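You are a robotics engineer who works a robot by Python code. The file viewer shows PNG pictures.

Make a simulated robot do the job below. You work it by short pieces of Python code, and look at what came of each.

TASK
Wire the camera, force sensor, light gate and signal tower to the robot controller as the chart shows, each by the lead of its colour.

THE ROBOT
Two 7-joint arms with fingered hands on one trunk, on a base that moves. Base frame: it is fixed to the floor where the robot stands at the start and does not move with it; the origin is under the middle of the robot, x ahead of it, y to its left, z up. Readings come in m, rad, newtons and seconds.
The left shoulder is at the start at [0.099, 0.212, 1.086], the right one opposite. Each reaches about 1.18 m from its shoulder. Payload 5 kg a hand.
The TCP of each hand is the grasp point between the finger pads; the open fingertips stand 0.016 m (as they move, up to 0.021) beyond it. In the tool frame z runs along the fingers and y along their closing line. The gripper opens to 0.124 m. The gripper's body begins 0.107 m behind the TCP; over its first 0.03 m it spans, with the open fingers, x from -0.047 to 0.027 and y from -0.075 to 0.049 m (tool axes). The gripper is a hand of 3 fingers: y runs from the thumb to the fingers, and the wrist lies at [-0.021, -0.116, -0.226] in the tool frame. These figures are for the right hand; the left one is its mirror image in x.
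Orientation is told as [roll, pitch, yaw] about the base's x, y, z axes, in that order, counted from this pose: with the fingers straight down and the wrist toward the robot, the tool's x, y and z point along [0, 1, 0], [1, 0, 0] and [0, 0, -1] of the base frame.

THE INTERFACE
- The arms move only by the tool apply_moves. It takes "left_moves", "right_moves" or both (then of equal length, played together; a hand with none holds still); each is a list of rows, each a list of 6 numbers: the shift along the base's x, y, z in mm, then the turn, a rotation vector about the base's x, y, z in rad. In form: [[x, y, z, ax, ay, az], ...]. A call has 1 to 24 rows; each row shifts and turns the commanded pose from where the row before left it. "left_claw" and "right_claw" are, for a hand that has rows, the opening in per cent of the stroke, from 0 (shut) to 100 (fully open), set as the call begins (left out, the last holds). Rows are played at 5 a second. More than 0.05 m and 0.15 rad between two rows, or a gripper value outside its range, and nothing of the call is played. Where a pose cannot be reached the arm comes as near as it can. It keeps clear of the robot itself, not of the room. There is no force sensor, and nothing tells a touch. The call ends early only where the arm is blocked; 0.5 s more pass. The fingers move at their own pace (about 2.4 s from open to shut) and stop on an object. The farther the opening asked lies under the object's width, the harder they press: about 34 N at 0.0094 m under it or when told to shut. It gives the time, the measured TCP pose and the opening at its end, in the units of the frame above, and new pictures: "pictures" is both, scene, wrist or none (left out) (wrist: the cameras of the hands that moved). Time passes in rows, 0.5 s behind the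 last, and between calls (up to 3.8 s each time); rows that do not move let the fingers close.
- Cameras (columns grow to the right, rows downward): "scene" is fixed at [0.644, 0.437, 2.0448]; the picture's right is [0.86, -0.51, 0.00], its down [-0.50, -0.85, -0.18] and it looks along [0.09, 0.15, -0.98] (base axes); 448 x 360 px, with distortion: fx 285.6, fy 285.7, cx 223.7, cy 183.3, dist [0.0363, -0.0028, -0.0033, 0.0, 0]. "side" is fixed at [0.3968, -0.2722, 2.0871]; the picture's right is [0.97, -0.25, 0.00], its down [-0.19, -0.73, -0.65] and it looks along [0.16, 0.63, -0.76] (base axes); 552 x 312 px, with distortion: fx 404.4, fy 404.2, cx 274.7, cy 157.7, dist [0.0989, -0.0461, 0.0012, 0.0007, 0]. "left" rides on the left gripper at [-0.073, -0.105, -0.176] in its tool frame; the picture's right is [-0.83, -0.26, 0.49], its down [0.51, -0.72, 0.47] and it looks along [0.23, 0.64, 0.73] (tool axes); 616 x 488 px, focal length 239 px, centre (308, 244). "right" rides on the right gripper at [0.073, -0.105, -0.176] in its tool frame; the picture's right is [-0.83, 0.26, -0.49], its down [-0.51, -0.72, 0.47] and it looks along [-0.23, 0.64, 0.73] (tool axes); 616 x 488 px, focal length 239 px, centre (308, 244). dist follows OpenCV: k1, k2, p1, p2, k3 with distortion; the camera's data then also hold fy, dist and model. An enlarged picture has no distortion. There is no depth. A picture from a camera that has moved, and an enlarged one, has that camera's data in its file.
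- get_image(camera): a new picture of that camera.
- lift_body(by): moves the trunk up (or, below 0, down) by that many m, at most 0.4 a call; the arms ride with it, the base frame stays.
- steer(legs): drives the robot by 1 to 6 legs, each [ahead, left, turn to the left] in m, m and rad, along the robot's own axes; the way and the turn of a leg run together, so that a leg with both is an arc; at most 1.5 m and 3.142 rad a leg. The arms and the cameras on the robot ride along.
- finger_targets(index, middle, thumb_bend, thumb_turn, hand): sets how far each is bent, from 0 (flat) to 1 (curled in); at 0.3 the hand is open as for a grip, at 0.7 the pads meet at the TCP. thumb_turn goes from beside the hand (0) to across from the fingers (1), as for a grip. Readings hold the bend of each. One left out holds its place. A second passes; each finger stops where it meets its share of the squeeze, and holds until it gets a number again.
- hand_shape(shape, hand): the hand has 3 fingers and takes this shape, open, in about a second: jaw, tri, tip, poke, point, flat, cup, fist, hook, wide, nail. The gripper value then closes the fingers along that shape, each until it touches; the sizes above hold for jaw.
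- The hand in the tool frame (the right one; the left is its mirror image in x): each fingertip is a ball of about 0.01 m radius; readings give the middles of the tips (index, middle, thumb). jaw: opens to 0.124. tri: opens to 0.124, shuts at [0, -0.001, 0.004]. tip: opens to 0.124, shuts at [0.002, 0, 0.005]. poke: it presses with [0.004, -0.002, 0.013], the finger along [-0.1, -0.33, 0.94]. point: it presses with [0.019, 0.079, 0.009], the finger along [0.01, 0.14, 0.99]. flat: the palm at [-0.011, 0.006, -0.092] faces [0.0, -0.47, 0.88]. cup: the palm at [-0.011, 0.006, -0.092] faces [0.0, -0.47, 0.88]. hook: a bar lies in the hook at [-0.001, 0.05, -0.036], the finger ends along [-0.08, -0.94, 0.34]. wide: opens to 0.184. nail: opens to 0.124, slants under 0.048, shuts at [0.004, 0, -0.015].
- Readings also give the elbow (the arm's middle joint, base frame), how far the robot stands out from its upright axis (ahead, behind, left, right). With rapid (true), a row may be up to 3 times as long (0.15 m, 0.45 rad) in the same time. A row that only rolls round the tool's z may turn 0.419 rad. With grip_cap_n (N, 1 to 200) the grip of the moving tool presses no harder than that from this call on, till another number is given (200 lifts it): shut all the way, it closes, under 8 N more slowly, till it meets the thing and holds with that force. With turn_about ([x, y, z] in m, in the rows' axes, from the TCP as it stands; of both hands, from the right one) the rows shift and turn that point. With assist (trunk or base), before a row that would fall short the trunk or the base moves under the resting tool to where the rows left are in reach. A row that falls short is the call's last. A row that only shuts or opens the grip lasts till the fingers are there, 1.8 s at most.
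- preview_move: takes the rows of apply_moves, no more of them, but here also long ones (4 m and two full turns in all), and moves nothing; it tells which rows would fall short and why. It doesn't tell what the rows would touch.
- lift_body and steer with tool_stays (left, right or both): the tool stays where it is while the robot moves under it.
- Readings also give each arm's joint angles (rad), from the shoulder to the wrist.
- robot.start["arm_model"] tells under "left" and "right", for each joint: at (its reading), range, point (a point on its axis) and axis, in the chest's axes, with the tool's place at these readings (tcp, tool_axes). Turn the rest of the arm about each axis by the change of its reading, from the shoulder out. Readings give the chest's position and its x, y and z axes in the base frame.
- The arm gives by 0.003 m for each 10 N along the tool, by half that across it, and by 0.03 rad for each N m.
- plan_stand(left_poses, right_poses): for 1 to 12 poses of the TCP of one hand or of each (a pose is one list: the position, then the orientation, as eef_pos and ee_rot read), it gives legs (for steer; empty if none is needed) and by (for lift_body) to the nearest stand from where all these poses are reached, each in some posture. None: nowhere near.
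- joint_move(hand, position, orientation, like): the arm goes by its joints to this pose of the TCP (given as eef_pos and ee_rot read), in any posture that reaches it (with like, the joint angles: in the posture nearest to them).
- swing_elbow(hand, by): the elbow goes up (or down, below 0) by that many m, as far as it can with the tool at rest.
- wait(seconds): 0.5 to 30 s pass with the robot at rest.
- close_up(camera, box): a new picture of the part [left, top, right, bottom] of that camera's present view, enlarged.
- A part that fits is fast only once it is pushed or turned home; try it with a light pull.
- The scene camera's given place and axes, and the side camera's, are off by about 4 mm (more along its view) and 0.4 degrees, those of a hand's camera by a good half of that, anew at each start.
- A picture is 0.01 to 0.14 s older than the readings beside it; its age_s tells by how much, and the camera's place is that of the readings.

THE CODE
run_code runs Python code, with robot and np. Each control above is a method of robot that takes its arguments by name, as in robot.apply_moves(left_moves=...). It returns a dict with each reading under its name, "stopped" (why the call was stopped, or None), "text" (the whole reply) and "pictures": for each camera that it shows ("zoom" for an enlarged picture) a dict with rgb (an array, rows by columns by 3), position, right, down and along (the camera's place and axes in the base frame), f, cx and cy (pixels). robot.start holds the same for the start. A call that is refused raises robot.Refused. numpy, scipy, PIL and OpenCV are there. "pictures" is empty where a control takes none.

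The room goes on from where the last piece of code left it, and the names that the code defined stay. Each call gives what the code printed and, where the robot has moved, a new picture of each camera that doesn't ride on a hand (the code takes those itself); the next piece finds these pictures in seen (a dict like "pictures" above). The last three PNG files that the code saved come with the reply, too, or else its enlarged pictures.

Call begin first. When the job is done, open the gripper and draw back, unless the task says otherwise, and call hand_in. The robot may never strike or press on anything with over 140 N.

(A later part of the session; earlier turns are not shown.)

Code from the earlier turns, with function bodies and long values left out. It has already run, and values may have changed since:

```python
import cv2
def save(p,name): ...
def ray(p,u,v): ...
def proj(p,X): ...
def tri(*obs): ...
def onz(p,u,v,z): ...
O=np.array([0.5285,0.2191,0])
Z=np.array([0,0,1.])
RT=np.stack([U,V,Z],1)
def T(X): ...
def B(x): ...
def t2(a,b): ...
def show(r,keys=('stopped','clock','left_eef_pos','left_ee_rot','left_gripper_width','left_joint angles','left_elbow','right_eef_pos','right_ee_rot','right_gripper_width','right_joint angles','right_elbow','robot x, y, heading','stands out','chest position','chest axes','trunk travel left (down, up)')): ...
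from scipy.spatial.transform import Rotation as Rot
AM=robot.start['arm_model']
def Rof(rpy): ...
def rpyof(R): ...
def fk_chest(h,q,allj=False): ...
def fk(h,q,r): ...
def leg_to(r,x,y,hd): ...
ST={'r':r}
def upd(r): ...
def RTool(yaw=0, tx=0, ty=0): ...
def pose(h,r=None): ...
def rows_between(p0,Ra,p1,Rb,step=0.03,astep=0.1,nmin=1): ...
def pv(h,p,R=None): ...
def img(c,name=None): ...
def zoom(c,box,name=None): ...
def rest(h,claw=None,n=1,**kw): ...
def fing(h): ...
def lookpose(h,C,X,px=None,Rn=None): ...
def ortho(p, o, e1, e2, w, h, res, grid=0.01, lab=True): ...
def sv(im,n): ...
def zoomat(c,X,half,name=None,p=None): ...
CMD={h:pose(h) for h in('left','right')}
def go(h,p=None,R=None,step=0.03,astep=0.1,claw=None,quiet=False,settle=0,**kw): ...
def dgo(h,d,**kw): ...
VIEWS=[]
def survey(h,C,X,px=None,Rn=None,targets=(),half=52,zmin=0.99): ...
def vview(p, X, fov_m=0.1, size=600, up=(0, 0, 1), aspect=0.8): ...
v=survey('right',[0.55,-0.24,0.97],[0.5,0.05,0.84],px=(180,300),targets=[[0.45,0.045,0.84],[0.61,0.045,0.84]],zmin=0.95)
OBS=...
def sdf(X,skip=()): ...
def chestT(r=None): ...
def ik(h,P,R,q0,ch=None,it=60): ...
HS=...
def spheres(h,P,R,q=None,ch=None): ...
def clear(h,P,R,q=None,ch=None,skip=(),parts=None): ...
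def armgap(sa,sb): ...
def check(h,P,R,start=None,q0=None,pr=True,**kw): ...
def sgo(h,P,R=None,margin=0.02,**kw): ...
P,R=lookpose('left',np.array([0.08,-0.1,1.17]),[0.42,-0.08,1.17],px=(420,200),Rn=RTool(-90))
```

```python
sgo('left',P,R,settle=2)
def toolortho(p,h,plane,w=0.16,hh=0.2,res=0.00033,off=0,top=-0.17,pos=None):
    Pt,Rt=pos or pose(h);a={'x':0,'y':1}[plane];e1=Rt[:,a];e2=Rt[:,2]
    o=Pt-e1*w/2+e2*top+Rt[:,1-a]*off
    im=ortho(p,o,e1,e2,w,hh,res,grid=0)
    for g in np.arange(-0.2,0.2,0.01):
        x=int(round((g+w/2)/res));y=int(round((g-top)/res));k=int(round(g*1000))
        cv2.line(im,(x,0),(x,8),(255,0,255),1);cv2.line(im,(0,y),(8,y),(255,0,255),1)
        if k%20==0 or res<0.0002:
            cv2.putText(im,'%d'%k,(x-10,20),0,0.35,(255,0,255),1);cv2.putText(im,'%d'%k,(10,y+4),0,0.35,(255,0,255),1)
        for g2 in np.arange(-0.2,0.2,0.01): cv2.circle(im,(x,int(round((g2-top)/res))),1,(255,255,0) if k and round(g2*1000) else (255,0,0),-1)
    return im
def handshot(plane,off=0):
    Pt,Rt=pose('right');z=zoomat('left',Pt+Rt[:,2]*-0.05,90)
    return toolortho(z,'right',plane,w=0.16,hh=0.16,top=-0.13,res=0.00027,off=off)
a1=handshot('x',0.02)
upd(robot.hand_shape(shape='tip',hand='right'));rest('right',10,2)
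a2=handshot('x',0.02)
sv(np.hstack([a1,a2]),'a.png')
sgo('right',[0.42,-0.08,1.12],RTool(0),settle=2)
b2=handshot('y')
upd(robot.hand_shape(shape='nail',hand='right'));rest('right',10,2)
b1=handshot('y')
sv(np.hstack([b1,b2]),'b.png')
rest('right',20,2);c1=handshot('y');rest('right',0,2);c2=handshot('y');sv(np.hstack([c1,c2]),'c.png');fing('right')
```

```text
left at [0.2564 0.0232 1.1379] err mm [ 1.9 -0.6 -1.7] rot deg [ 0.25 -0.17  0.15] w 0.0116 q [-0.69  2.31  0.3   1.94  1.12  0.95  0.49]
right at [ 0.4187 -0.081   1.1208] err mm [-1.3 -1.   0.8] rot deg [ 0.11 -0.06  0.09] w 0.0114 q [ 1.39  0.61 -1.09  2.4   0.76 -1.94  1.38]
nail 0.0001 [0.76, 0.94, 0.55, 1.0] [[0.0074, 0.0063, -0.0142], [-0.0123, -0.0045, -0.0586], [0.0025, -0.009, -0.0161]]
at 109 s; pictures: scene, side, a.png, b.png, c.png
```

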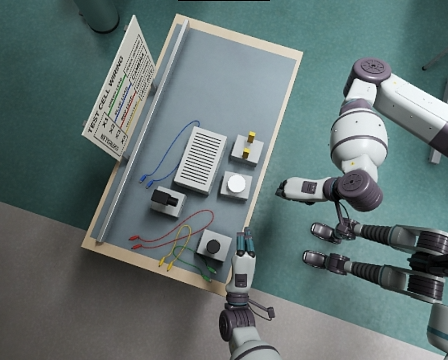

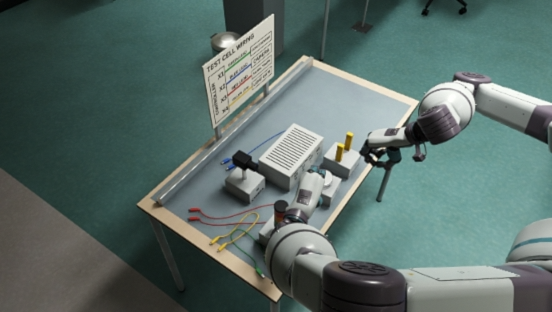

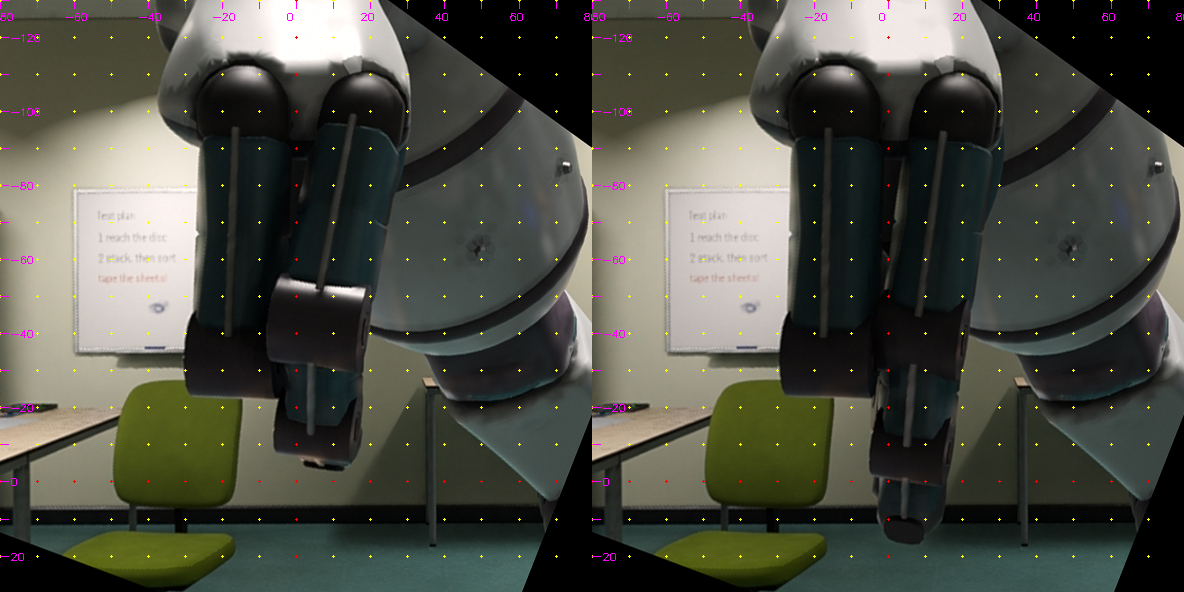

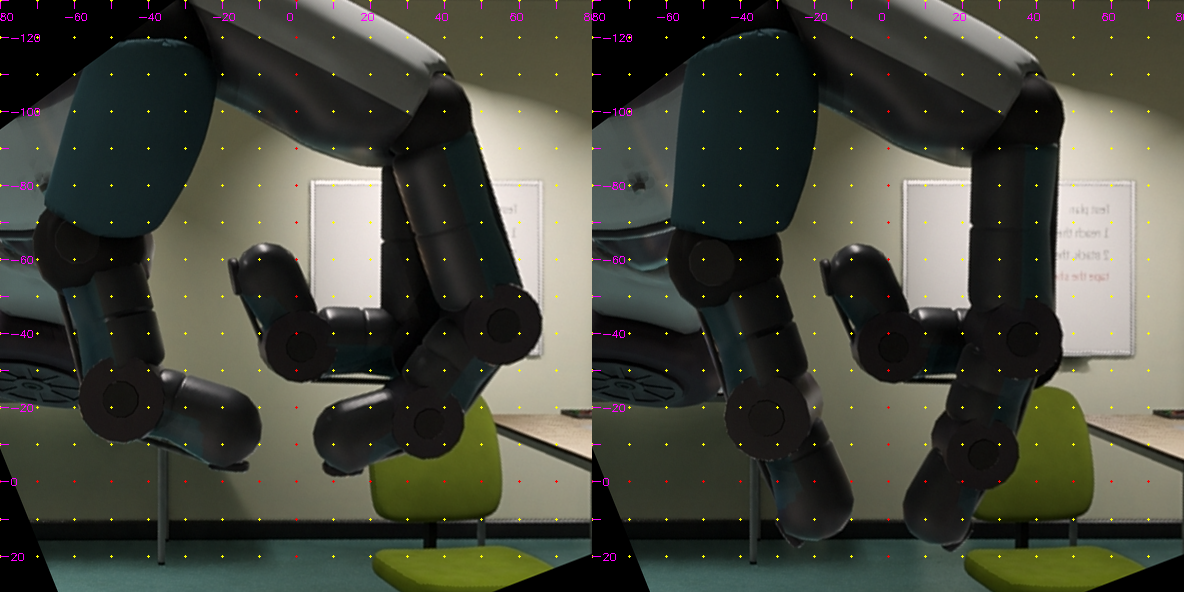

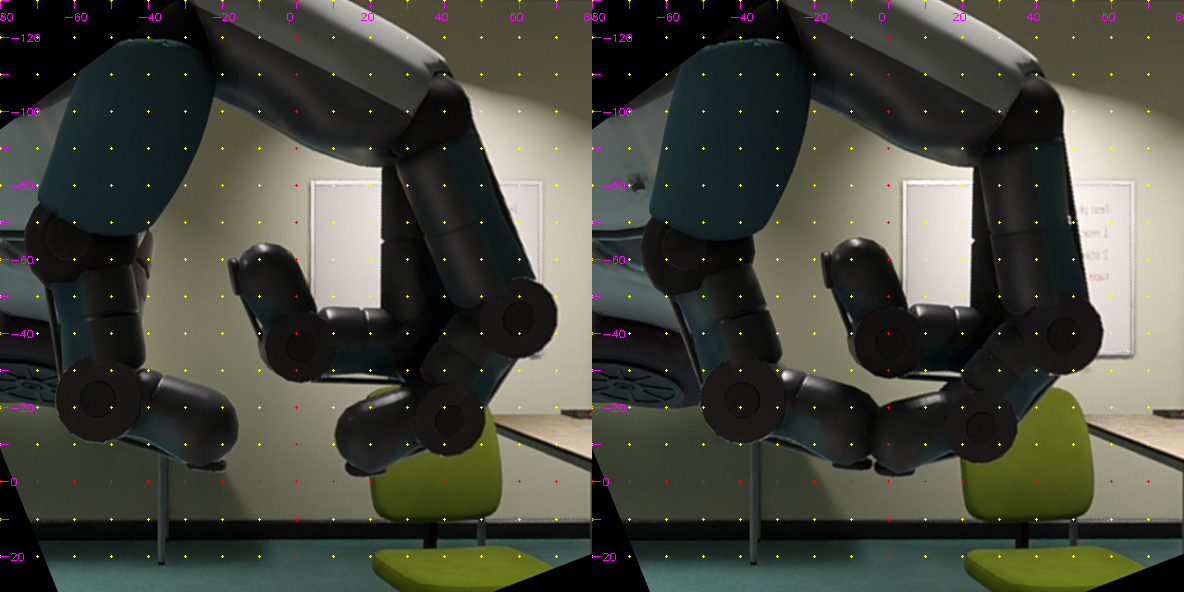

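```python
upd(robot.hand_shape(shape='tip',hand='right'));rest('right',10,1)
def sview(h,C,X,px=None,Rn=None,targets=(),half=52,margin=0.03):
    P,R=lookpose(h,np.array(C),X,px,Rn)
    sgo(h,P,R,margin=margin,settle=2)
    v={'h':h,'full':img(h),'pose':pose(h),'z':[]}
    for t in targets: v['z'].append(zoomat(h,t,half,p=v['full']))
    VIEWS.append(v);return v
LM={'X1':[0.414,0.206,0.84],'X2':[0.469,0.206,0.84],'X3':[0.524,0.206,0.84],'X4':[0.579,0.206,0.84],'F':[0.451,0.042,0.84],'G':[0.609,0.045,0.84],'T':[0.184,0.053,0.84],'C':[0.29,0.288,0.84]}
TG=[[0.44,0.206,0.84],[0.55,0.206,0.84],LM['F'],LM['G'],LM['C'],LM['T']]
sgo('right',[0.72,-0.1,1.15],RTool(70))
for C,X,px in [([0.28,-0.02,1.14],[0.45,0.15,0.84],(430,280)),([0.45,-0.1,1.15],[0.47,0.13,0.84],(440,250)),([0.36,-0.18,1.08],[0.42,0.12,0.84],(420,200))]:
    v=sview('left',C,X,px,targets=TG)
    save(v['full'],'abc'[len(VIEWS)%3]+'.png')
```

```text
right at [ 0.7196 -0.0999  1.1527] err mm [-0.4  0.1  2.7] rot deg [ 0.52 -0.25  0.46] w 0.0128 q [ 1.23  1.44 -0.82  2.12  1.95 -1.19 -0.65]
ik warn 0.015232509273280067
left at [0.3823 0.1446 1.0439] err mm [ 3.7 -1.9 -0.1] rot deg [ 0.11 -0.06 -0.06] w 0.0116 q [-1.17  2.42  1.14  1.87  0.93 -0.32  0.13]
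ik warn 0.09975438100703146
left at [0.4264 0.1193 1.0572] err mm [-38.9  20.4  -9.8] rot deg [ -5.75 -12.08  -6.41] w 0.0116 q [-1.15  2.56  1.18  1.98  0.66 -0.77  0.38]
ik warn 0.07578228754655654
left at [0.2893 0.0528 1.0321] err mm [-41.4  22.1 -10. ] rot deg [ -1.92 -11.25  -9.35] w 0.0116 q [-1.06  2.37  0.86  2.3   0.01 -1.05  0.99]
at 122 s; pictures: scene, side, a.png, b.png, c.png
```

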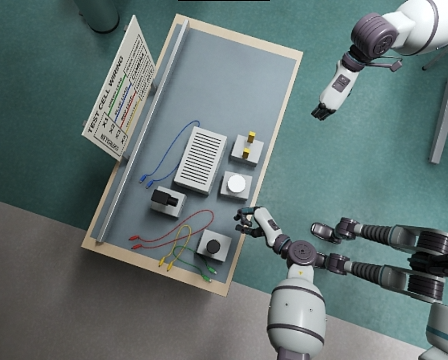

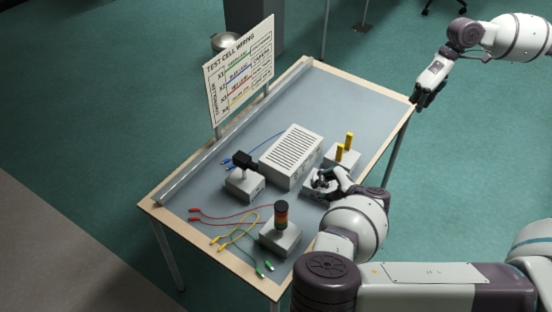

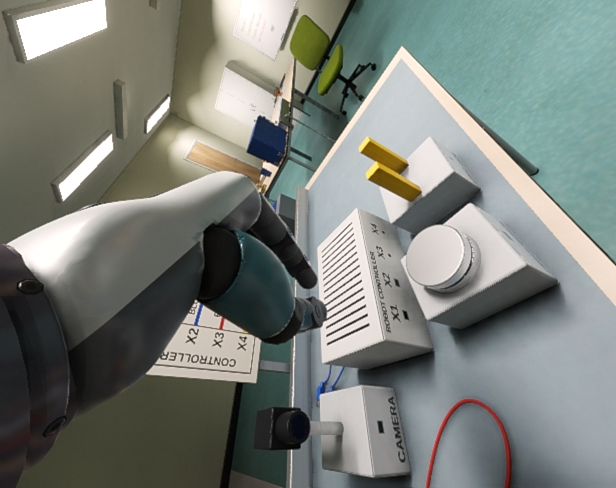

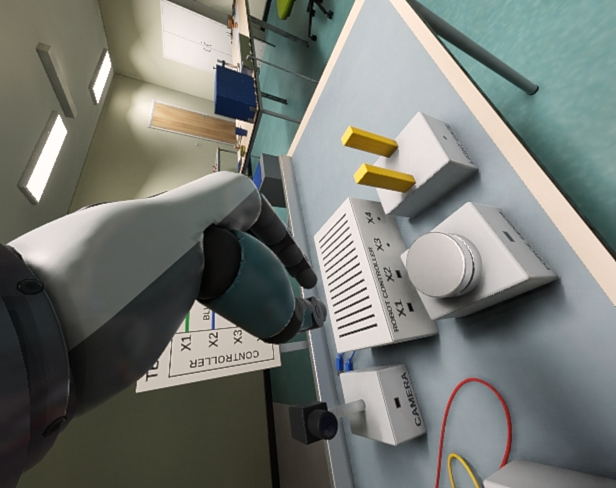

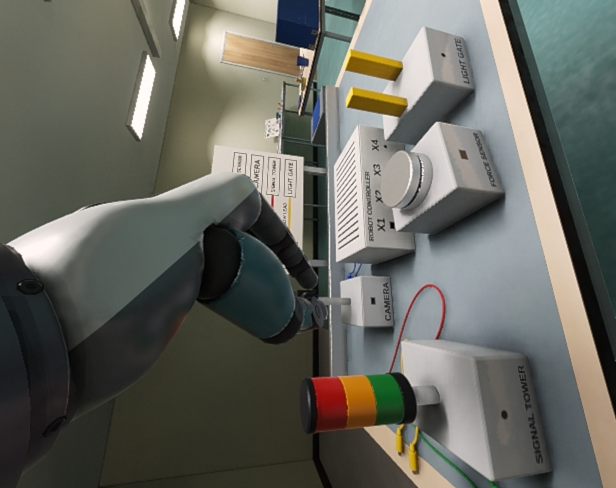

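```python
print(ST['r']['text'][:400])
CMD['left']=pose('left')
_go=go
def go(h,p=None,R=None,tol=0.009,**kw):
    r=_go(h,p,R,**kw);p1,Rb=pose(h)
    if np.linalg.norm(p1-CMD[h][0])>tol or np.degrees(Rot.from_matrix(Rb@CMD[h][1].T).magnitude())>3:
        print(r['text'][:300]);CMD[h]=(p1,Rb);raise RuntimeError('fell short')
    return r
def reach(h,P,R):
    rows=rows_between(*CMD[h],P,R,step=0.05,astep=0.15)
    if len(rows)>24: rows=rows_between(*CMD[h],P,R,step=0.12,astep=0.3)
    t=robot.preview_move(**{h+'_moves':rows})['text'];return t.startswith('every row is in reach'),t
def sgo(h,P,R=None,margin=0.02,skip=(),parts=None,**kw):
    R=CMD[h][1] if R is None else R;P=np.array(P,float)
    b,e,q,ag=check(h,P,R,pr=False,skip=skip,parts=parts)
    if b[0]<margin or ag[0]<0.01: raise RuntimeError('clearance %s %s'%(b,ag))
    ok,t=reach(h,P,R)
    if not ok: raise RuntimeError(t)
    return go(h,P,R,**kw)
sgo('left',[0.15,0.0,1.2])
print(T(ST['r']['left_elbow']))
# mirror of the right arm's good posture
for P in ([0.2,0.05,1.15],):
    q,e=ik('left',np.array(P),RTool(-90),[1.18,0.7,-0.5,1.75,1.62,-1.75,-0.77]);print(q,e)
    q,e=ik('left',np.array(P),RTool(-90),[1.18,0.7,0.5,1.75,1.62,-1.75,-0.77]);print(q,e)
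print(fk_chest('left',[1.18,0.7,-0.5,1.75,1.62,-1.75,-0.77]),fk_chest('right',[1.18,0.7,-0.5,1.75,1.62,-1.75,-0.77]))
```

```text
clock: 122.0
left_eef_pos: [0.7136, 0.4476, 1.0321]
left_ee_rot: [0.834, -0.165, 1.212]
left_gripper_width: 0.0116
left_shape: tip
left_bend: [0.65, 0.93, 0.66, 1.0]
left_fingertips: [[-0.003, 0.0171, 0.0056], [0.0133, -0.0039, -0.0562], [0.0, -0.0169, 0.0046]]
left_joint angles: [-1.059, 2.365, 0.864, 2.297, 0.007, -1.047, 0.988]
left_elbow: [0.5477, -0.0184, 1.4027]
right_eef_pos: [1.1395, 0.613
left at [0.1543 0.001  1.2014] err mm [4.3 1.  1.4] rot deg [ 0.1  -0.07 -0.05] w 0.0116 q [-0.45  1.91  0.66  2.5   0.46 -0.78  0.55]
[-0.2748 -0.4055  1.4567]
[ 1.1726  0.7003 -0.4976  1.7828  1.6053 -1.7339 -0.6935] 5.846008209623194e-07
[ 1.0816  0.5145 -0.2675  1.783   1.4435 -1.9489 -0.7039] 5.3408687160723126e-05
(array([ 0.6631,  0.2018, -0.0191]), array([[ 0.9588, -0.0278,  0.2825],
       [-0.0286, -0.9996, -0.0011],
       [ 0.2825, -0.007 , -0.9593]])) (array([ 0.6634, -0.2017, -0.0191]), array([[-0.9589, -0.0275,  0.2825],
       [-0.0284,  0.9996,  0.0011],
       [-0.2824, -0.0069, -0.9592]]))
at 125 s; pictures: scene, side
```

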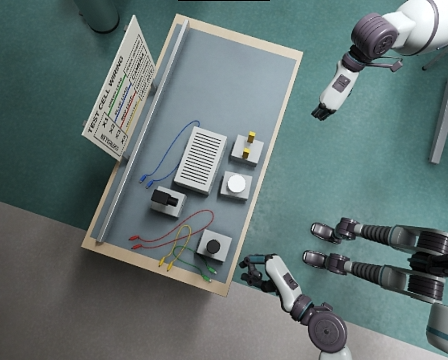

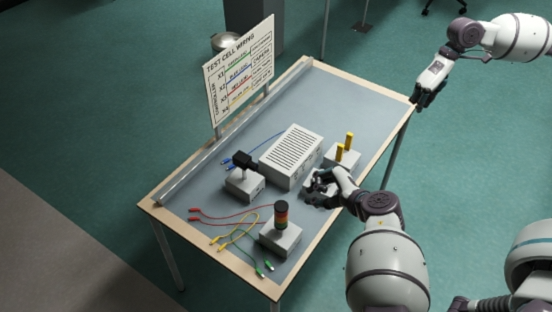

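```python
def jmove(h,P,R,like=None):
    a=dict(hand=h,position=[float(x) for x in B(P)],orientation=[float(x) for x in rpyof(RT@R)])
    if like is not None:a['like']=[float(x) for x in like]
    r=upd(robot.joint_move(**a));p1,Rb=pose(h)
    CMD[h]=(np.array(P,float),R) if not r['stopped'] and np.linalg.norm(p1-P)<0.006 else (p1,Rb)
    print(h,'jmove',r['stopped'],p1,np.round(r[h+'_joint angles'],2));return r
sgo('left',[0.1,-0.03,1.27])
P=np.array([0.1,0.0,1.22]);q,e=ik('left',P,RTool(-90),[1.18,0.7,-0.5,1.75,1.62,-1.75,-0.77]);print(q,e)
jmove('left',P,RTool(-90),q);print(T(ST['r']['left_elbow']))
```

```text
left at [ 0.122  -0.0158  1.2419] err mm [ 22.   14.2 -28.1] rot deg [-0.44 -0.37 -0.15] w 0.0116 q [-0.22  1.76  0.58  2.51  0.73 -0.76  0.26]
clock: 125.6
left_eef_pos: [0.6313, 0.2866, 1.2419]
left_ee_rot: [0.824, -0.167, 1.211]
left_gripper_width: 0.0116
left_shape: tip
left_bend: [0.65, 0.93, 0.66, 1.0]
left_fingertips: [[-0.003, 0.0171, 0.0056], [0.0133, -0.0039, -0.0562], [0.0, -0.0169, 0.0046]]
left_joint angles: [-0.218, 1.765, 0.5
Traceback (most recent call last):
  File "code23", line 8, in <module>
    sgo('left',[0.1,-0.03,1.27])
    ~~~^^^^^^^^^^^^^^^^^^^^^^^^^
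  File "code22", line 20, in sgo
    return go(h,P,R,**kw)
  File "code22", line 8, in go
    print(r['text'][:300]);CMD[h]=(p1,Rb);raise RuntimeError('fell short')
                                          ^^^^^^^^^^^^^^^^^^^^^^^^^^^^^^^^
RuntimeError: fell short
at 126 s; pictures: scene, side
```

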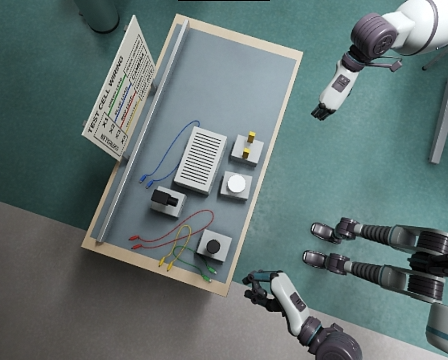

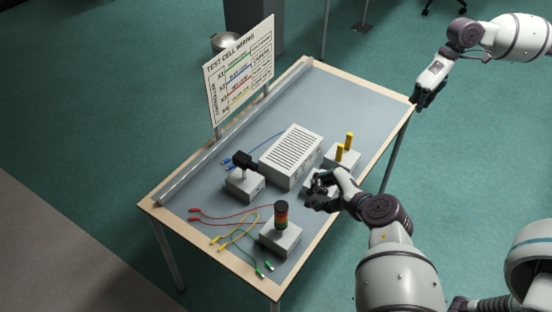

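```python
print(ST['r']['text'][-500:])
P=np.array([0.1,0.0,1.24]);q,e=ik('left',P,RTool(-90),[1.18,0.7,-0.5,1.75,1.62,-1.75,-0.77]);print(q,e)
jmove('left',P,RTool(-90),q);print(T(ST['r']['left_elbow']))
```

```text
, 0.0055], [-0.0126, -0.0045, -0.0558], [0.0001, -0.017, 0.0038]]
right_joint angles: [1.26, 1.443, -0.857, 2.124, 1.95, -1.189, -0.644]
right_elbow: [1.6566, 0.5394, 1.3096]
left joints allow a turn about the tool's z of: [3.84, 0.0]
trunk travel left (down, up): [-0.525, 0.039]
robot x, y, heading: [1.2052, 0.0108, 2.256]
stands out: [0.6, 0.26, 0.763, 0.768]
chest position: [1.1928, 0.0262, 1.3459]
chest axes: [[-0.6089, 0.7459, -0.2698], [-0.7747, -0.6323, 0.0004], [-0.1703, 0.2093, 0.9629]]
[ 1.2059  0.8742 -0.365   1.8344  1.8085 -1.8437 -0.6786] 9.954473608888333e-07
left jmove None [0.0998 0.0005 1.2399] [ 1.56  1.12 -0.94  1.83  2.03 -1.53 -0.79]
[-0.2467 -0.3181  1.2994]
at 133 s; pictures: scene, side
```

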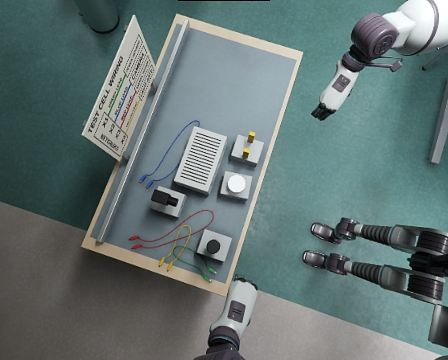

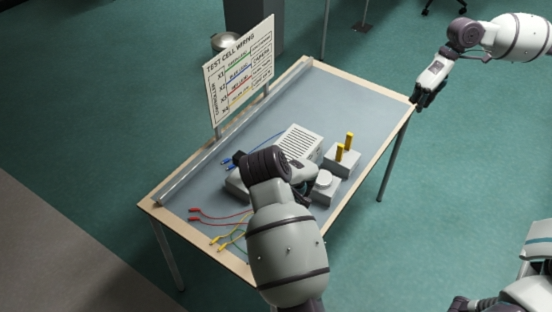

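```python
def tryview(*a,**k):
    try: return sview(*a,**k)
    except RuntimeError as e: print('skip',str(e)[:300])
for C,X,px,yw in [([0.40,0.02,1.18],[0.48,0.15,0.84],(420,300),-80),([0.42,-0.05,1.13],[0.48,0.15,0.84],(420,260),-40),([0.5,-0.03,1.15],[0.48,0.15,0.84],(400,180),0),([0.25,-0.08,1.15],[0.36,0.15,0.84],(400,160),-10)]:
    tryview('left',C,X,px,RTool(yw),targets=TG)
sgo('left',[0.0,0.0,1.2],RTool(-60))
for C,X,px,yw in [([0.68,0.02,1.18],[0.5,0.15,0.84],(200,260),80),([0.52,-0.05,1.13],[0.48,0.15,0.84],(190,260),40),([0.42,-0.03,1.15],[0.48,0.15,0.84],(210,170),0),([0.3,-0.05,1.18],[0.33,0.15,0.84],(200,200),30),([0.4,0.02,1.18],[0.42,0.15,0.84],(200,320),100)]:
    tryview('right',C,X,px,RTool(yw),targets=TG)
print(len(VIEWS))
```

```text
left at [0.4638 0.169  1.0363] err mm [-0.9  0.6 -0.8] rot deg [-0.21 -0.09 -0.14] w 0.0116 q [ 1.48  0.47 -1.26  1.64  1.09 -1.04 -0.25]
left at [0.385  0.1188 1.0016] err mm [-0.8 -2.1 -0.8] rot deg [-0.02 -0.5   0.22] w 0.0116 q [ 1.26  0.59 -1.18  1.96  0.41 -1.31  0.65]
left at [0.3777 0.0215 0.9783] err mm [-1.  -1.2 -1. ] rot deg [ 0.22 -0.05 -0.13] w 0.0116 q [ 1.24  0.41 -1.14  1.92  0.57 -2.    1.2 ]
skip clearance (0.0096, 'col', 'mid') (0.186, 'cam', 'mid')
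left at [0.0005 0.0002 1.1985] err mm [ 0.5  0.2 -1.5] rot deg [ 0.07 -0.36 -0.07] w 0.0116 q [ 1.25  1.34 -0.71  1.9   1.86 -1.31 -0.52]
right at [0.6024 0.1724 1.0431] err mm [-1.   0.2 -1.8] rot deg [ 0.36 -0.39 -0.13] w 0.0128 q [ 1.29  0.89 -0.97  1.68  1.49 -0.98 -0.77]
right at [0.5653 0.1232 1.0071] err mm [-1.8 -0.3 -0.6] rot deg [ 0.31 -0.21  0.09] w 0.0128 q [ 1.12  0.84 -0.98  2.02  0.52 -1.18  0.4 ]
skip clearance (0.027, 'post1', 'tips') (0.356, 'cam', 'idx')
right at [0.425  0.0667 1.0455] err mm [-0.9  1.4  0.2] rot deg [-0.17 -0.48  0.45] w 0.0128 q [ 1.31  0.4  -1.12  1.93  0.44 -1.96  0.65]
right at [0.3429 0.1496 1.016 ] err mm [-2.3  0.4  2. ] rot deg [ 0.45 -0.12  0.36] w 0.0128 q [ 1.42  0.38 -1.17  1.59  1.09 -1.37 -0.7 ]
15
at 156 s; pictures: scene, side, 223_zoom.png, 224_zoom.png, 225_zoom.png
```

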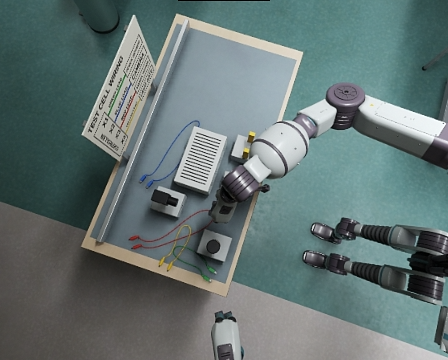

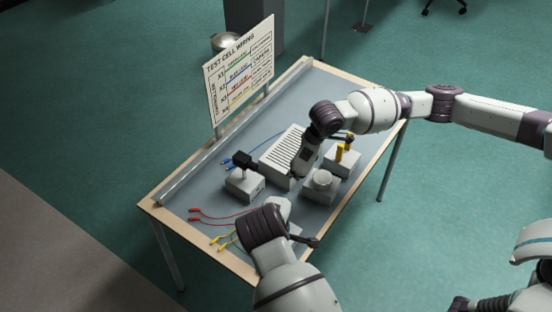

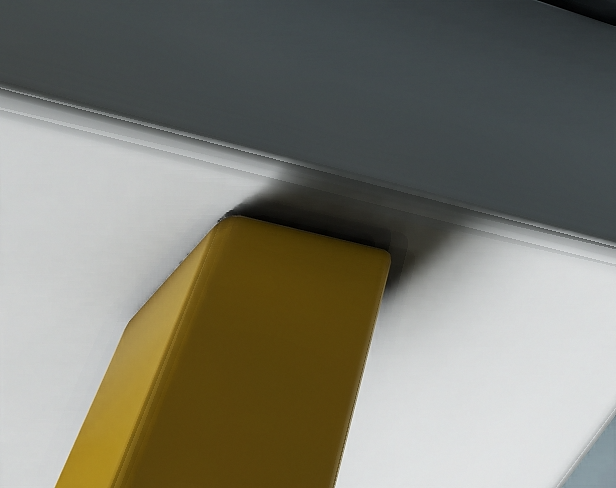

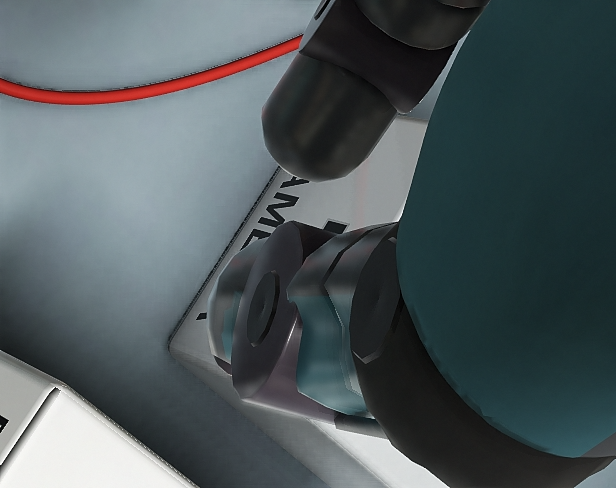

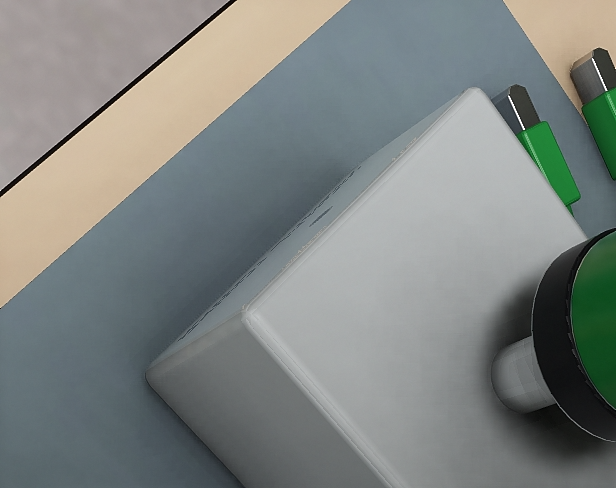

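```python
FY={'X1':0,'X2':0,'X3':0,'X4':0,'F':6,'G':0,'T':0,'C':0}
RECT={'X1':1,'X2':1,'X3':0,'X4':0,'F':1,'G':0,'T':0,'C':1}
def detect(p,X,rect,yaw=0,half=0.018,res=0.00015):
    e1=np.array([np.cos(np.radians(yaw)),np.sin(np.radians(yaw)),0]);e2=np.array([0,0,-1.]);X=np.array(X,float)
    n=np.cross(Z,e1);C=T(p['position']);d=(X-C)/np.linalg.norm(X-C)
    if d@n<0.2 or (B(X)-p['position'])@p['along']<0.05: return None
    u,v=proj(p,B(X));H,W=p['rgb'].shape[:2]
    if not(25<u<W-25 and 25<v<H-25): return None
    o=X-half*e1-half*e2;im=ortho(p,o,e1,e2,2*half,2*half,res,grid=0);g=cv2.GaussianBlur(im.astype(np.float32).mean(2),(0,0),1)
    bg=np.percentile(g,65);best=None;A0=(13.2*9.2 if rect else np.pi*3.3**2)
    for k in(0.55,0.7):
        n_,lab,st,ce=cv2.connectedComponentsWithStats((g<bg*k).astype(np.uint8))
        for i in range(1,n_):
            A=st[i,4]*(res*1000)**2;fill=st[i,4]/(st[i,2]*st[i,3]);w=st[i,2]*res*1000;hh=st[i,3]*res*1000
            if 0.75<A/A0<1.3 and fill>(0.8 if rect else 0.68) and st[i,0]>0 and st[i,1]>0 and st[i,0]+st[i,2]<g.shape[1] and st[i,1]+st[i,3]<g.shape[0]:
                Xc=o+ce[i][0]*res*e1+ce[i][1]*res*e2;best=(proj(p,B(Xc)),Xc,w,hh,im)
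        if best:break
    return best
DET=[];th_=[]
for vi,v in enumerate(VIEWS):
    for n in LM:
        cand=[(np.linalg.norm(proj(z,B(LM[n]))-[308,244]),k) for k,z in enumerate(v['z'])]
        k=min(cand)[1];d=detect(v['z'][k],LM[n],RECT[n],FY[n])
        if d: DET.append((vi,k,n,d[0]));print(vi,v['h'],n,d[1],round(d[2],1),round(d[3],1));th_.append(cv2.resize(d[4],(80,80)))
while len(th_)%12: th_.append(np.zeros((80,80,3),np.uint8))
sv(np.vstack([np.hstack(th_[i:i+12]) for i in range(0,len(th_),12)]),'a.png')
```

```text
1 right X1 [0.4161 0.206  0.8409] 13.4 9.3
1 right X2 [0.4707 0.206  0.8406] 13.2 9.1
1 right X3 [0.5256 0.206  0.8402] 7.0 6.7
1 right X4 [0.5805 0.206  0.84  ] 6.9 6.7
3 left T [0.1882 0.053  0.8407] 6.9 6.9
4 right F [0.4493 0.0418 0.8473] 13.2 9.3
4 right G [0.6068 0.045  0.8473] 6.9 6.7
5 left C [0.2941 0.288  0.847 ] 12.9 9.1
6 left X1 [0.4228 0.206  0.8369] 13.5 9.4
6 left X2 [0.4783 0.206  0.8361] 13.5 9.3
6 left X3 [0.5341 0.206  0.8352] 7.0 6.9
6 left X4 [0.5902 0.206  0.8344] 7.2 6.9
6 left F [0.4561 0.0425 0.8387] 13.2 9.0
6 left G [0.6198 0.045  0.8346] 6.4 6.1
6 left C [0.2941 0.288  0.846 ] 13.0 9.1
7 left X1 [0.4233 0.206  0.8402] 13.5 9.4
7 left X4 [0.5893 0.206  0.839 ] 6.7 6.6
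7 left F [0.4555 0.0425 0.8426] 13.2 9.3
7 left G [0.6164 0.045  0.8412] 6.7 6.7
7 left T [0.182  0.053  0.8408] 6.9 6.9
7 left C [0.2928 0.288  0.8452] 13.0 9.1
8 left X1 [0.4216 0.206  0.8313] 13.5 9.6
8 left X2 [0.4779 0.206  0.8301] 13.5 9.3
8 left X3 [0.5347 0.206  0.8289] 7.2 7.0
8 left X4 [0.5918 0.206  0.8278] 7.2 7.0
8 left C [0.293  0.288  0.8459] 13.0 9.1
9 left X1 [0.424  0.206  0.8389] 13.4 9.4
9 left X2 [0.4795 0.206  0.8381] 13.4 9.3
9 left X3 [0.5354 0.206  0.8373] 7.0 6.9
9 left X4 [0.5915 0.206  0.8365] 7.0 6.7
9 left F [0.4575 0.0427 0.8398] 13.2 9.0
9 left G [0.622  0.045  0.8355] 7.2 6.7
10 left X1 [0.4202 0.206  0.8381] 13.4 9.4
10 left X2 [0.4752 0.206  0.8375] 13.2 9.3
10 left X3 [0.5306 0.206  0.8369] 7.0 6.9
10 left X4 [0.5862 0.206  0.8363] 7.0 6.6
10 left F [0.4548 0.0424 0.8426] 12.9 8.5
10 left G [0.6156 0.045  0.8381] 6.7 6.6
10 left C [0.2959 0.288  0.8471] 12.9 9.0
11 right X1 [0.4107 0.206  0.8409] 13.4 9.4
11 right X2 [0.4654 0.206  0.8404] 13.5 9.6
11 right X3 [0.5202 0.206  0.8396] 7.0 6.9
11 right X4 [0.5752 0.206  0.8391] 6.9 6.6
11 right C [0.2927 0.288  0.8527] 13.0 9.3
12 right X1 [0.4177 0.206  0.8456] 13.2 9.1
12 right X2 [0.4719 0.206  0.8454] 13.2 9.1
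12 right X3 [0.5262 0.206  0.8452] 6.9 6.9
12 right X4 [0.5806 0.206  0.845 ] 6.7 6.6
12 right C [0.2938 0.288  0.8523] 12.9 9.0
13 right X1 [0.4178 0.206  0.8455] 13.2 9.1
13 right X2 [0.4721 0.206  0.8453] 13.2 9.0
13 right X3 [0.5264 0.206  0.845 ] 7.2 6.9
13 right X4 [0.5808 0.206  0.8448] 6.7 6.4
13 right T [0.182  0.053  0.8475] 6.7 6.4
13 right C [0.2892 0.288  0.8531] 12.9 8.8
14 right X1 [0.4151 0.206  0.8342] 13.5 9.6
14 right X2 [0.4705 0.206  0.8336] 13.5 9.4
14 right X3 [0.5262 0.206  0.8329] 7.2 6.9
14 right X4 [0.5819 0.206  0.8322] 7.0 6.7
at 156 s; pictures: a.png
```

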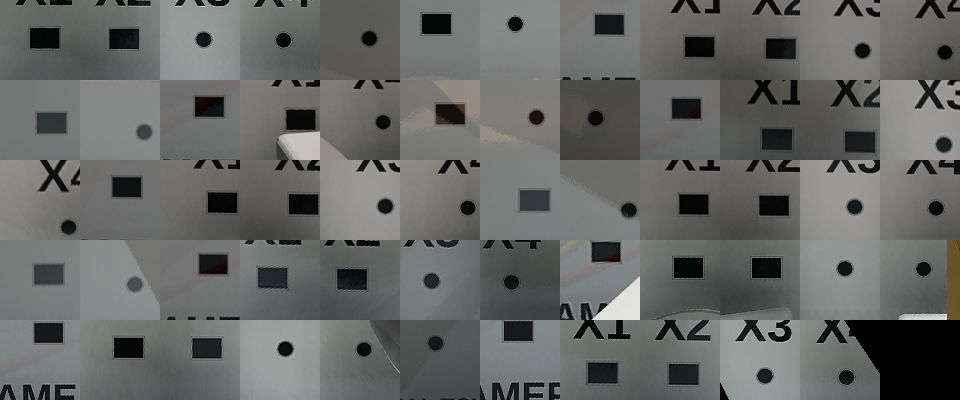

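```python
from scipy.optimize import least_squares
def corr(p,c):
    Rc=np.stack([p['right'],p['down'],p['along']],1);u,_,vt=np.linalg.svd(Rc);Rc=u@vt
    R2=Rc@Rot.from_rotvec(c[3:6]).as_matrix();q=dict(p);q['position']=np.array(p['position'])+Rc@c[:3]
    q['right'],q['down'],q['along']=R2.T;return q
names=list(LM);vis=sorted(set(d[0] for d in DET))
def res(x):
    cal={'left':x[:6],'right':x[6:12]};L=x[12:12+3*len(names)].reshape(-1,3);N=x[12+3*len(names):].reshape(-1,6);out=[]
    for vi,k,n,uv in DET:
        v=VIEWS[vi];p=corr(v['z'][k],cal[v['h']]+N[vis.index(vi)])
        out+=list((proj(p,B(L[names.index(n)]))-uv)/0.7)
    out+=list((N/np.array([0.0004]*3+[0.001]*3)).ravel())
    out+=list(x[:12]/np.array(([0.003]*3+[0.005]*3)*2))
    return np.array(out)
x0=np.r_[np.zeros(12),np.array([LM[n] for n in names]).ravel(),np.zeros(6*len(vis))]
s=least_squares(res,x0,x_scale=0.001,loss='soft_l1')
x=s.x;CAL={'left':x[:6],'right':x[6:12]};print({k:v*1000 for k,v in CAL.items()})
cov=np.linalg.inv(s.jac.T@s.jac);sg=np.sqrt(np.diag(cov))*1000;print(sg[:12])
SK={n:x[12+3*i:15+3*i] for i,n in enumerate(names)}
for i,n in enumerate(names):print(n,SK[n],sg[12+3*i:15+3*i])
print(np.abs(s.fun[:2*len(DET)]).mean()*0.7,np.abs(s.fun[:2*len(DET)]).max()*.7)
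print((x[12+3*len(names):].reshape(-1,6)*1000).round(2))
sv(np.zeros((8,8,3),np.uint8),'a.png')
```

```text
{'left': array([-1.338 ,  1.2576, -1.3652, -1.5911, -2.7231, -1.3719]), 'right': array([-0.3835,  1.4377, -3.7066, -6.2459, -2.6211,  1.262 ])}
[0.7545 0.5859 0.9317 1.5579 1.5214 1.402  0.8242 0.7061 0.9534 1.7671 1.7422 1.6269]
X1 [0.42   0.2009 0.8457] [0.4185 0.5167 0.6678]
X2 [0.4741 0.2004 0.8458] [0.4132 0.5076 0.6669]
X3 [0.5283 0.1999 0.8459] [0.4407 0.5011 0.6585]
X4 [0.5824 0.1994 0.8459] [0.496  0.5106 0.6606]
F [0.4535 0.0413 0.8457] [0.388  0.4166 0.6163]
G [0.6119 0.0429 0.8458] [0.5281 0.4556 0.6612]
T [0.182  0.0496 0.8457] [0.654  0.7073 0.7437]
C [0.2914 0.2912 0.8456] [0.614  0.7832 0.7999]
0.10260953826631894 0.46350411767434707
[[-0.23 -0.15 -0.05  0.33 -0.45  0.14]
 [-0.1   0.36  0.08 -0.62 -0.24  0.14]
 [ 0.03  0.15  0.12 -0.2   0.15 -0.13]
 [ 0.29  0.14 -0.2  -0.68  0.75 -0.3 ]
 [-0.03 -0.06 -0.4  -0.4   0.15 -0.88]
 [ 0.1  -0.19 -0.21  1.    0.41  0.16]
 [-0.23 -0.33  0.3   1.76 -0.63  0.17]
 [-0.1   0.76  0.89 -1.69 -1.06  0.02]
 [ 0.07 -0.32 -0.07  0.95  0.26  0.46]
 [-0.11 -0.14 -0.    0.22 -0.2   0.26]
 [-0.07 -0.09 -0.05  0.39 -0.16  0.48]
 [ 0.08  0.49  0.29 -0.46  0.52 -0.38]
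 [ 0.34 -0.06 -0.42 -0.47  0.06 -0.31]]
at 156 s; pictures: a.png
```

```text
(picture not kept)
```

```python
Nn=x[12+3*len(names):].reshape(-1,6)
for vi,v in enumerate(VIEWS):
    c=CAL[v['h']]+(Nn[vis.index(vi)] if vi in vis else 0)
    v['cf']=corr(v['full'],c);v['cz']=[corr(z,c) for z in v['z']]
def img(c,name=None):
    p=robot.get_image(camera=c)['pictures'][c]
    if name: save(p,name)
    return corr(p,CAL[c]) if c in CAL else p
def zoom(c,box,name=None):
    p=robot.close_up(camera=c,box=[int(round(b)) for b in box])['pictures']['zoom']
    if name: save(p,name)
    return corr(p,CAL[c]) if c in CAL else p
def faceortho(p,X,yaw,w=0.12,top=0.035,h=0.09,res=0.0002):
    e1=np.array([np.cos(np.radians(yaw)),np.sin(np.radians(yaw)),0]);return ortho(p,np.array(X)-e1*w/2+Z*top,e1,[0,0,-1],w,h,res)
sv(np.hstack([faceortho(VIEWS[4]['cz'][0],SK['F'],6),faceortho(VIEWS[7]['cz'][5],SK['T'],0)]),'a.png')
sv(ortho(VIEWS[0]['cf'],[0.36,0.24,0.872],[1,0,0],[0,-1,0],0.32,0.22,0.0003),'b.png')
# mat corner / table edge by two views
sv(np.hstack([ortho(VIEWS[i]['cz'][k],[0.02,0.13,0.805],[1,0,0],[0,-1,0],0.08,0.09,0.0002) for i,k in((2,0),(3,0),(14,5))]),'c.png')
```

```text
at 156 s; pictures: a.png, b.png, c.png
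```

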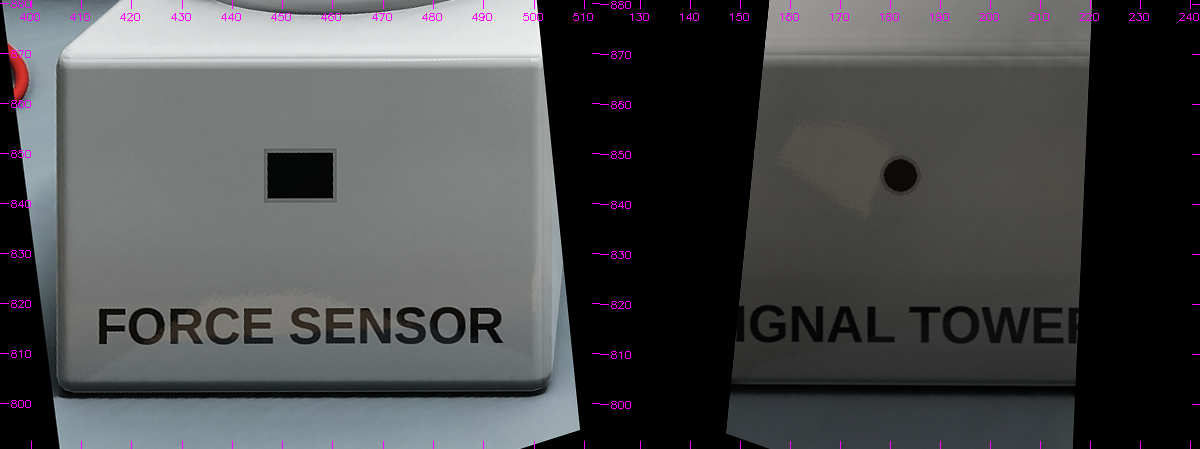

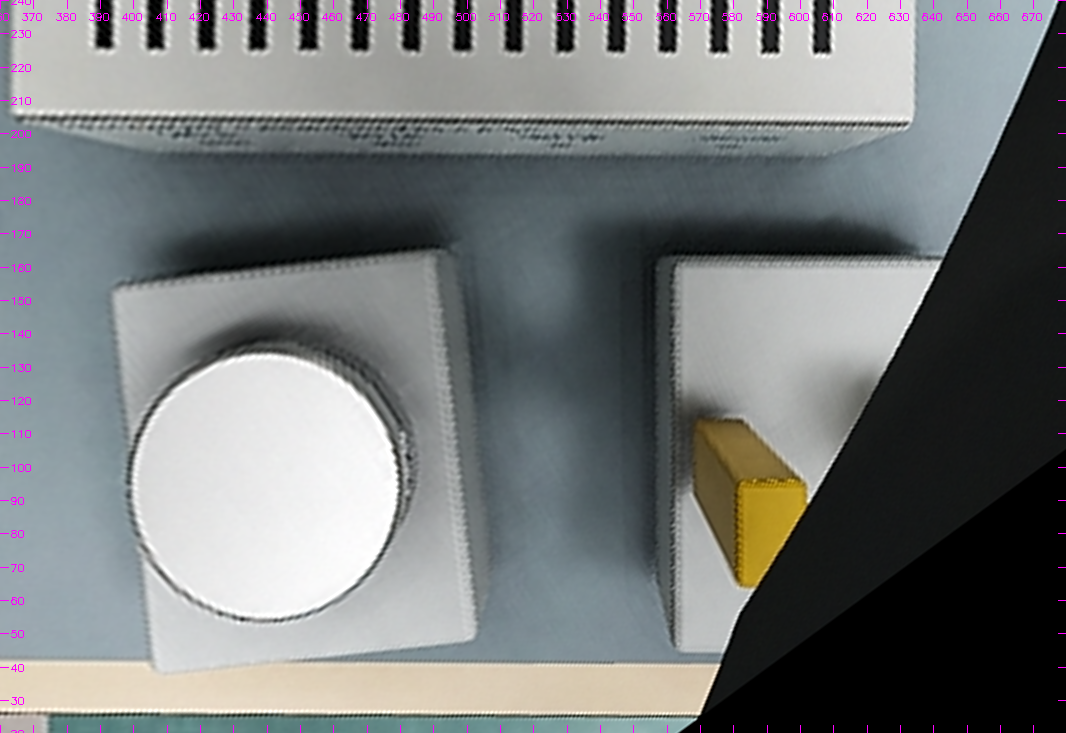

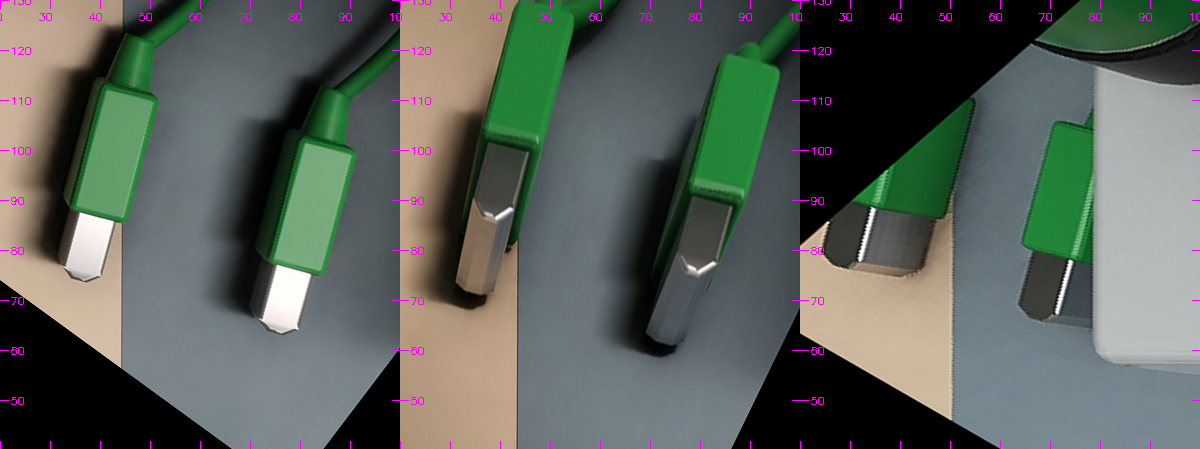

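```python
ZT=0.800
OBS['ctl']=('box',[0.501,0.271,0.85],[0.125,0.071,0.05],-0.5)
OBS['force']=('box',[0.4465,0.100,0.835],[0.048,0.059,0.035],6.8);OBS['disc']=('cyl',[0.4465,0.100,0.888],0.037,0.02)
OBS['gate']=('box',[0.6115,0.1025,0.835],[0.048,0.059,0.035],0);OBS['post1']=('box',[0.576,0.1025,0.915],[0.009,0.012,0.045],0);OBS['post2']=('box',[0.647,0.1025,0.915],[0.009,0.012,0.045],0)
sgo('right',[0.4465,0.100,1.03],RTool(96.8))
upd(robot.hand_shape(shape='jaw',hand='right'));rest('right',100,2);fing('right')
sgo('right',[0.4465,0.100,0.94],margin=0.005,settle=1)
p=img('right','a.png')
tryview('left',[0.2,-0.12,1.08],[0.44,0.1,0.87],(420,220),RTool(-60))
save(vview(zoomat('left',[0.445,0.1,0.89],110),[0.445,0.1,0.89],0.25,700),'b.png')
```

```text
right at [0.444  0.0994 1.0309] err mm [-2.5 -0.6  0.9] rot deg [ 0.65 -0.09  0.42] w 0.0128 q [ 1.31  0.56 -0.94  1.55  1.6  -1.46 -0.9 ]
jaw 0.116 [0.31, 0.3, 0.34, 0.97] [[0.0083, 0.07, 0.0046], [-0.0156, 0.072, 0.0056], [-0.0002, -0.0724, 0.0024]]
right at [0.4455 0.0985 0.9392] err mm [-1.  -1.5 -0.8] rot deg [ 0.65 -0.09  0.42] w 0.116 q [ 1.22  0.55 -0.98  1.5   1.56 -1.37 -0.99]
skip clearance (0.0188, 'col', 'tips') (0.105, 'idx', 'palm')
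at 161 s; pictures: scene, side, a.png, b.png
```

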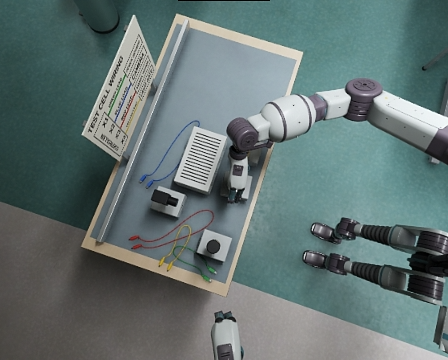

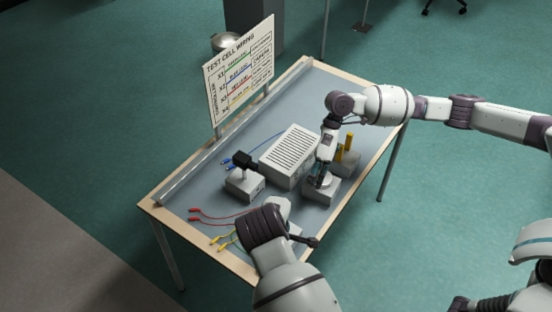

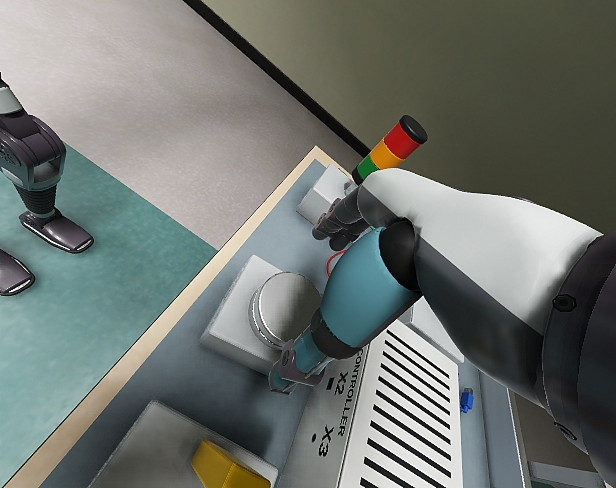

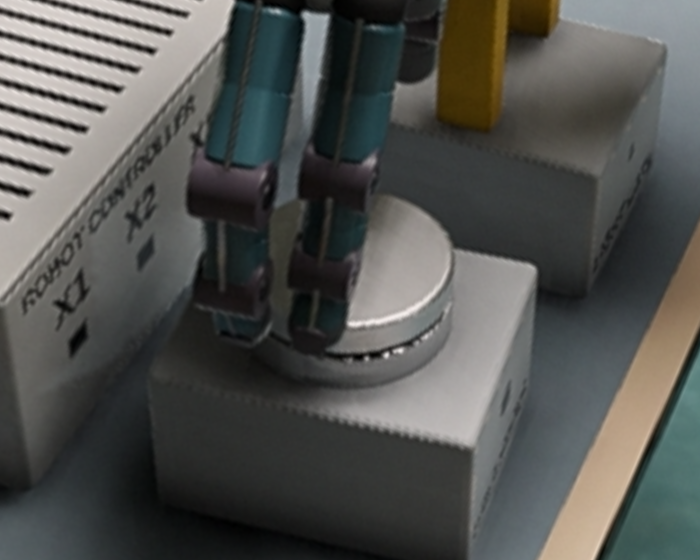

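```python
def fsock(n,cam='left',guess=None):
    X=SK[n] if guess is None else guess
    z=zoomat(cam,X,52);d=detect(z,X,RECT[n],FY[n]);return z,d
go('right',[0.447,0.101,0.858],step=0.012,settle=1)
rest('right',60,4,grip_cap_n=20);fing('right');print(pose('right')[0])
a0=zoomat('left',[0.45,0.07,0.85],52)
b0=zoomat('right',[0.45,0.07,0.85],70)
dgo('right',[0,-3,0],step=0.001,settle=2);fing('right')
a1=zoomat('left',[0.45,0.07,0.85],52)
b1=zoomat('right',[0.45,0.07,0.85],70)
sv(np.hstack([ortho(a,[0.39,0.13,0.87],[1,0,0],[0,-1,0],0.12,0.12,0.00025) for a in(a0,a1)]),'a.png')
sv(np.hstack([ortho(a,[0.39,0.13,0.87],[1,0,0],[0,-1,0],0.12,0.12,0.00025) for a in(b0,b1)]),'b.png')
```

```text
right at [0.4453 0.1006 0.8575] err mm [-1.7 -0.4 -0.5] rot deg [ 0.53 -0.11  0.42] w 0.116 q [ 1.15  0.52 -1.01  1.4   1.52 -1.29 -1.09]
jaw 0.092 [0.41, 0.41, 0.4, 0.98] [[0.0093, 0.0551, 0.0042], [-0.0165, 0.0548, 0.0055], [0.0004, -0.0586, 0.0031]]
[0.4456 0.1008 0.8573]
right at [0.4469 0.1003 0.8588] err mm [-0.1  2.3  0.8] rot deg [ 0.6  -0.16  0.13] w 0.0918 q [ 1.14  0.52 -1.01  1.41  1.52 -1.29 -1.09]
jaw 0.0918 [0.41, 0.41, 0.4, 0.99] [[0.0079, 0.0545, 0.0049], [-0.0165, 0.0548, 0.0055], [-0.0005, -0.0588, 0.003]]
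at 167 s; pictures: scene, side, a.png, b.png
```

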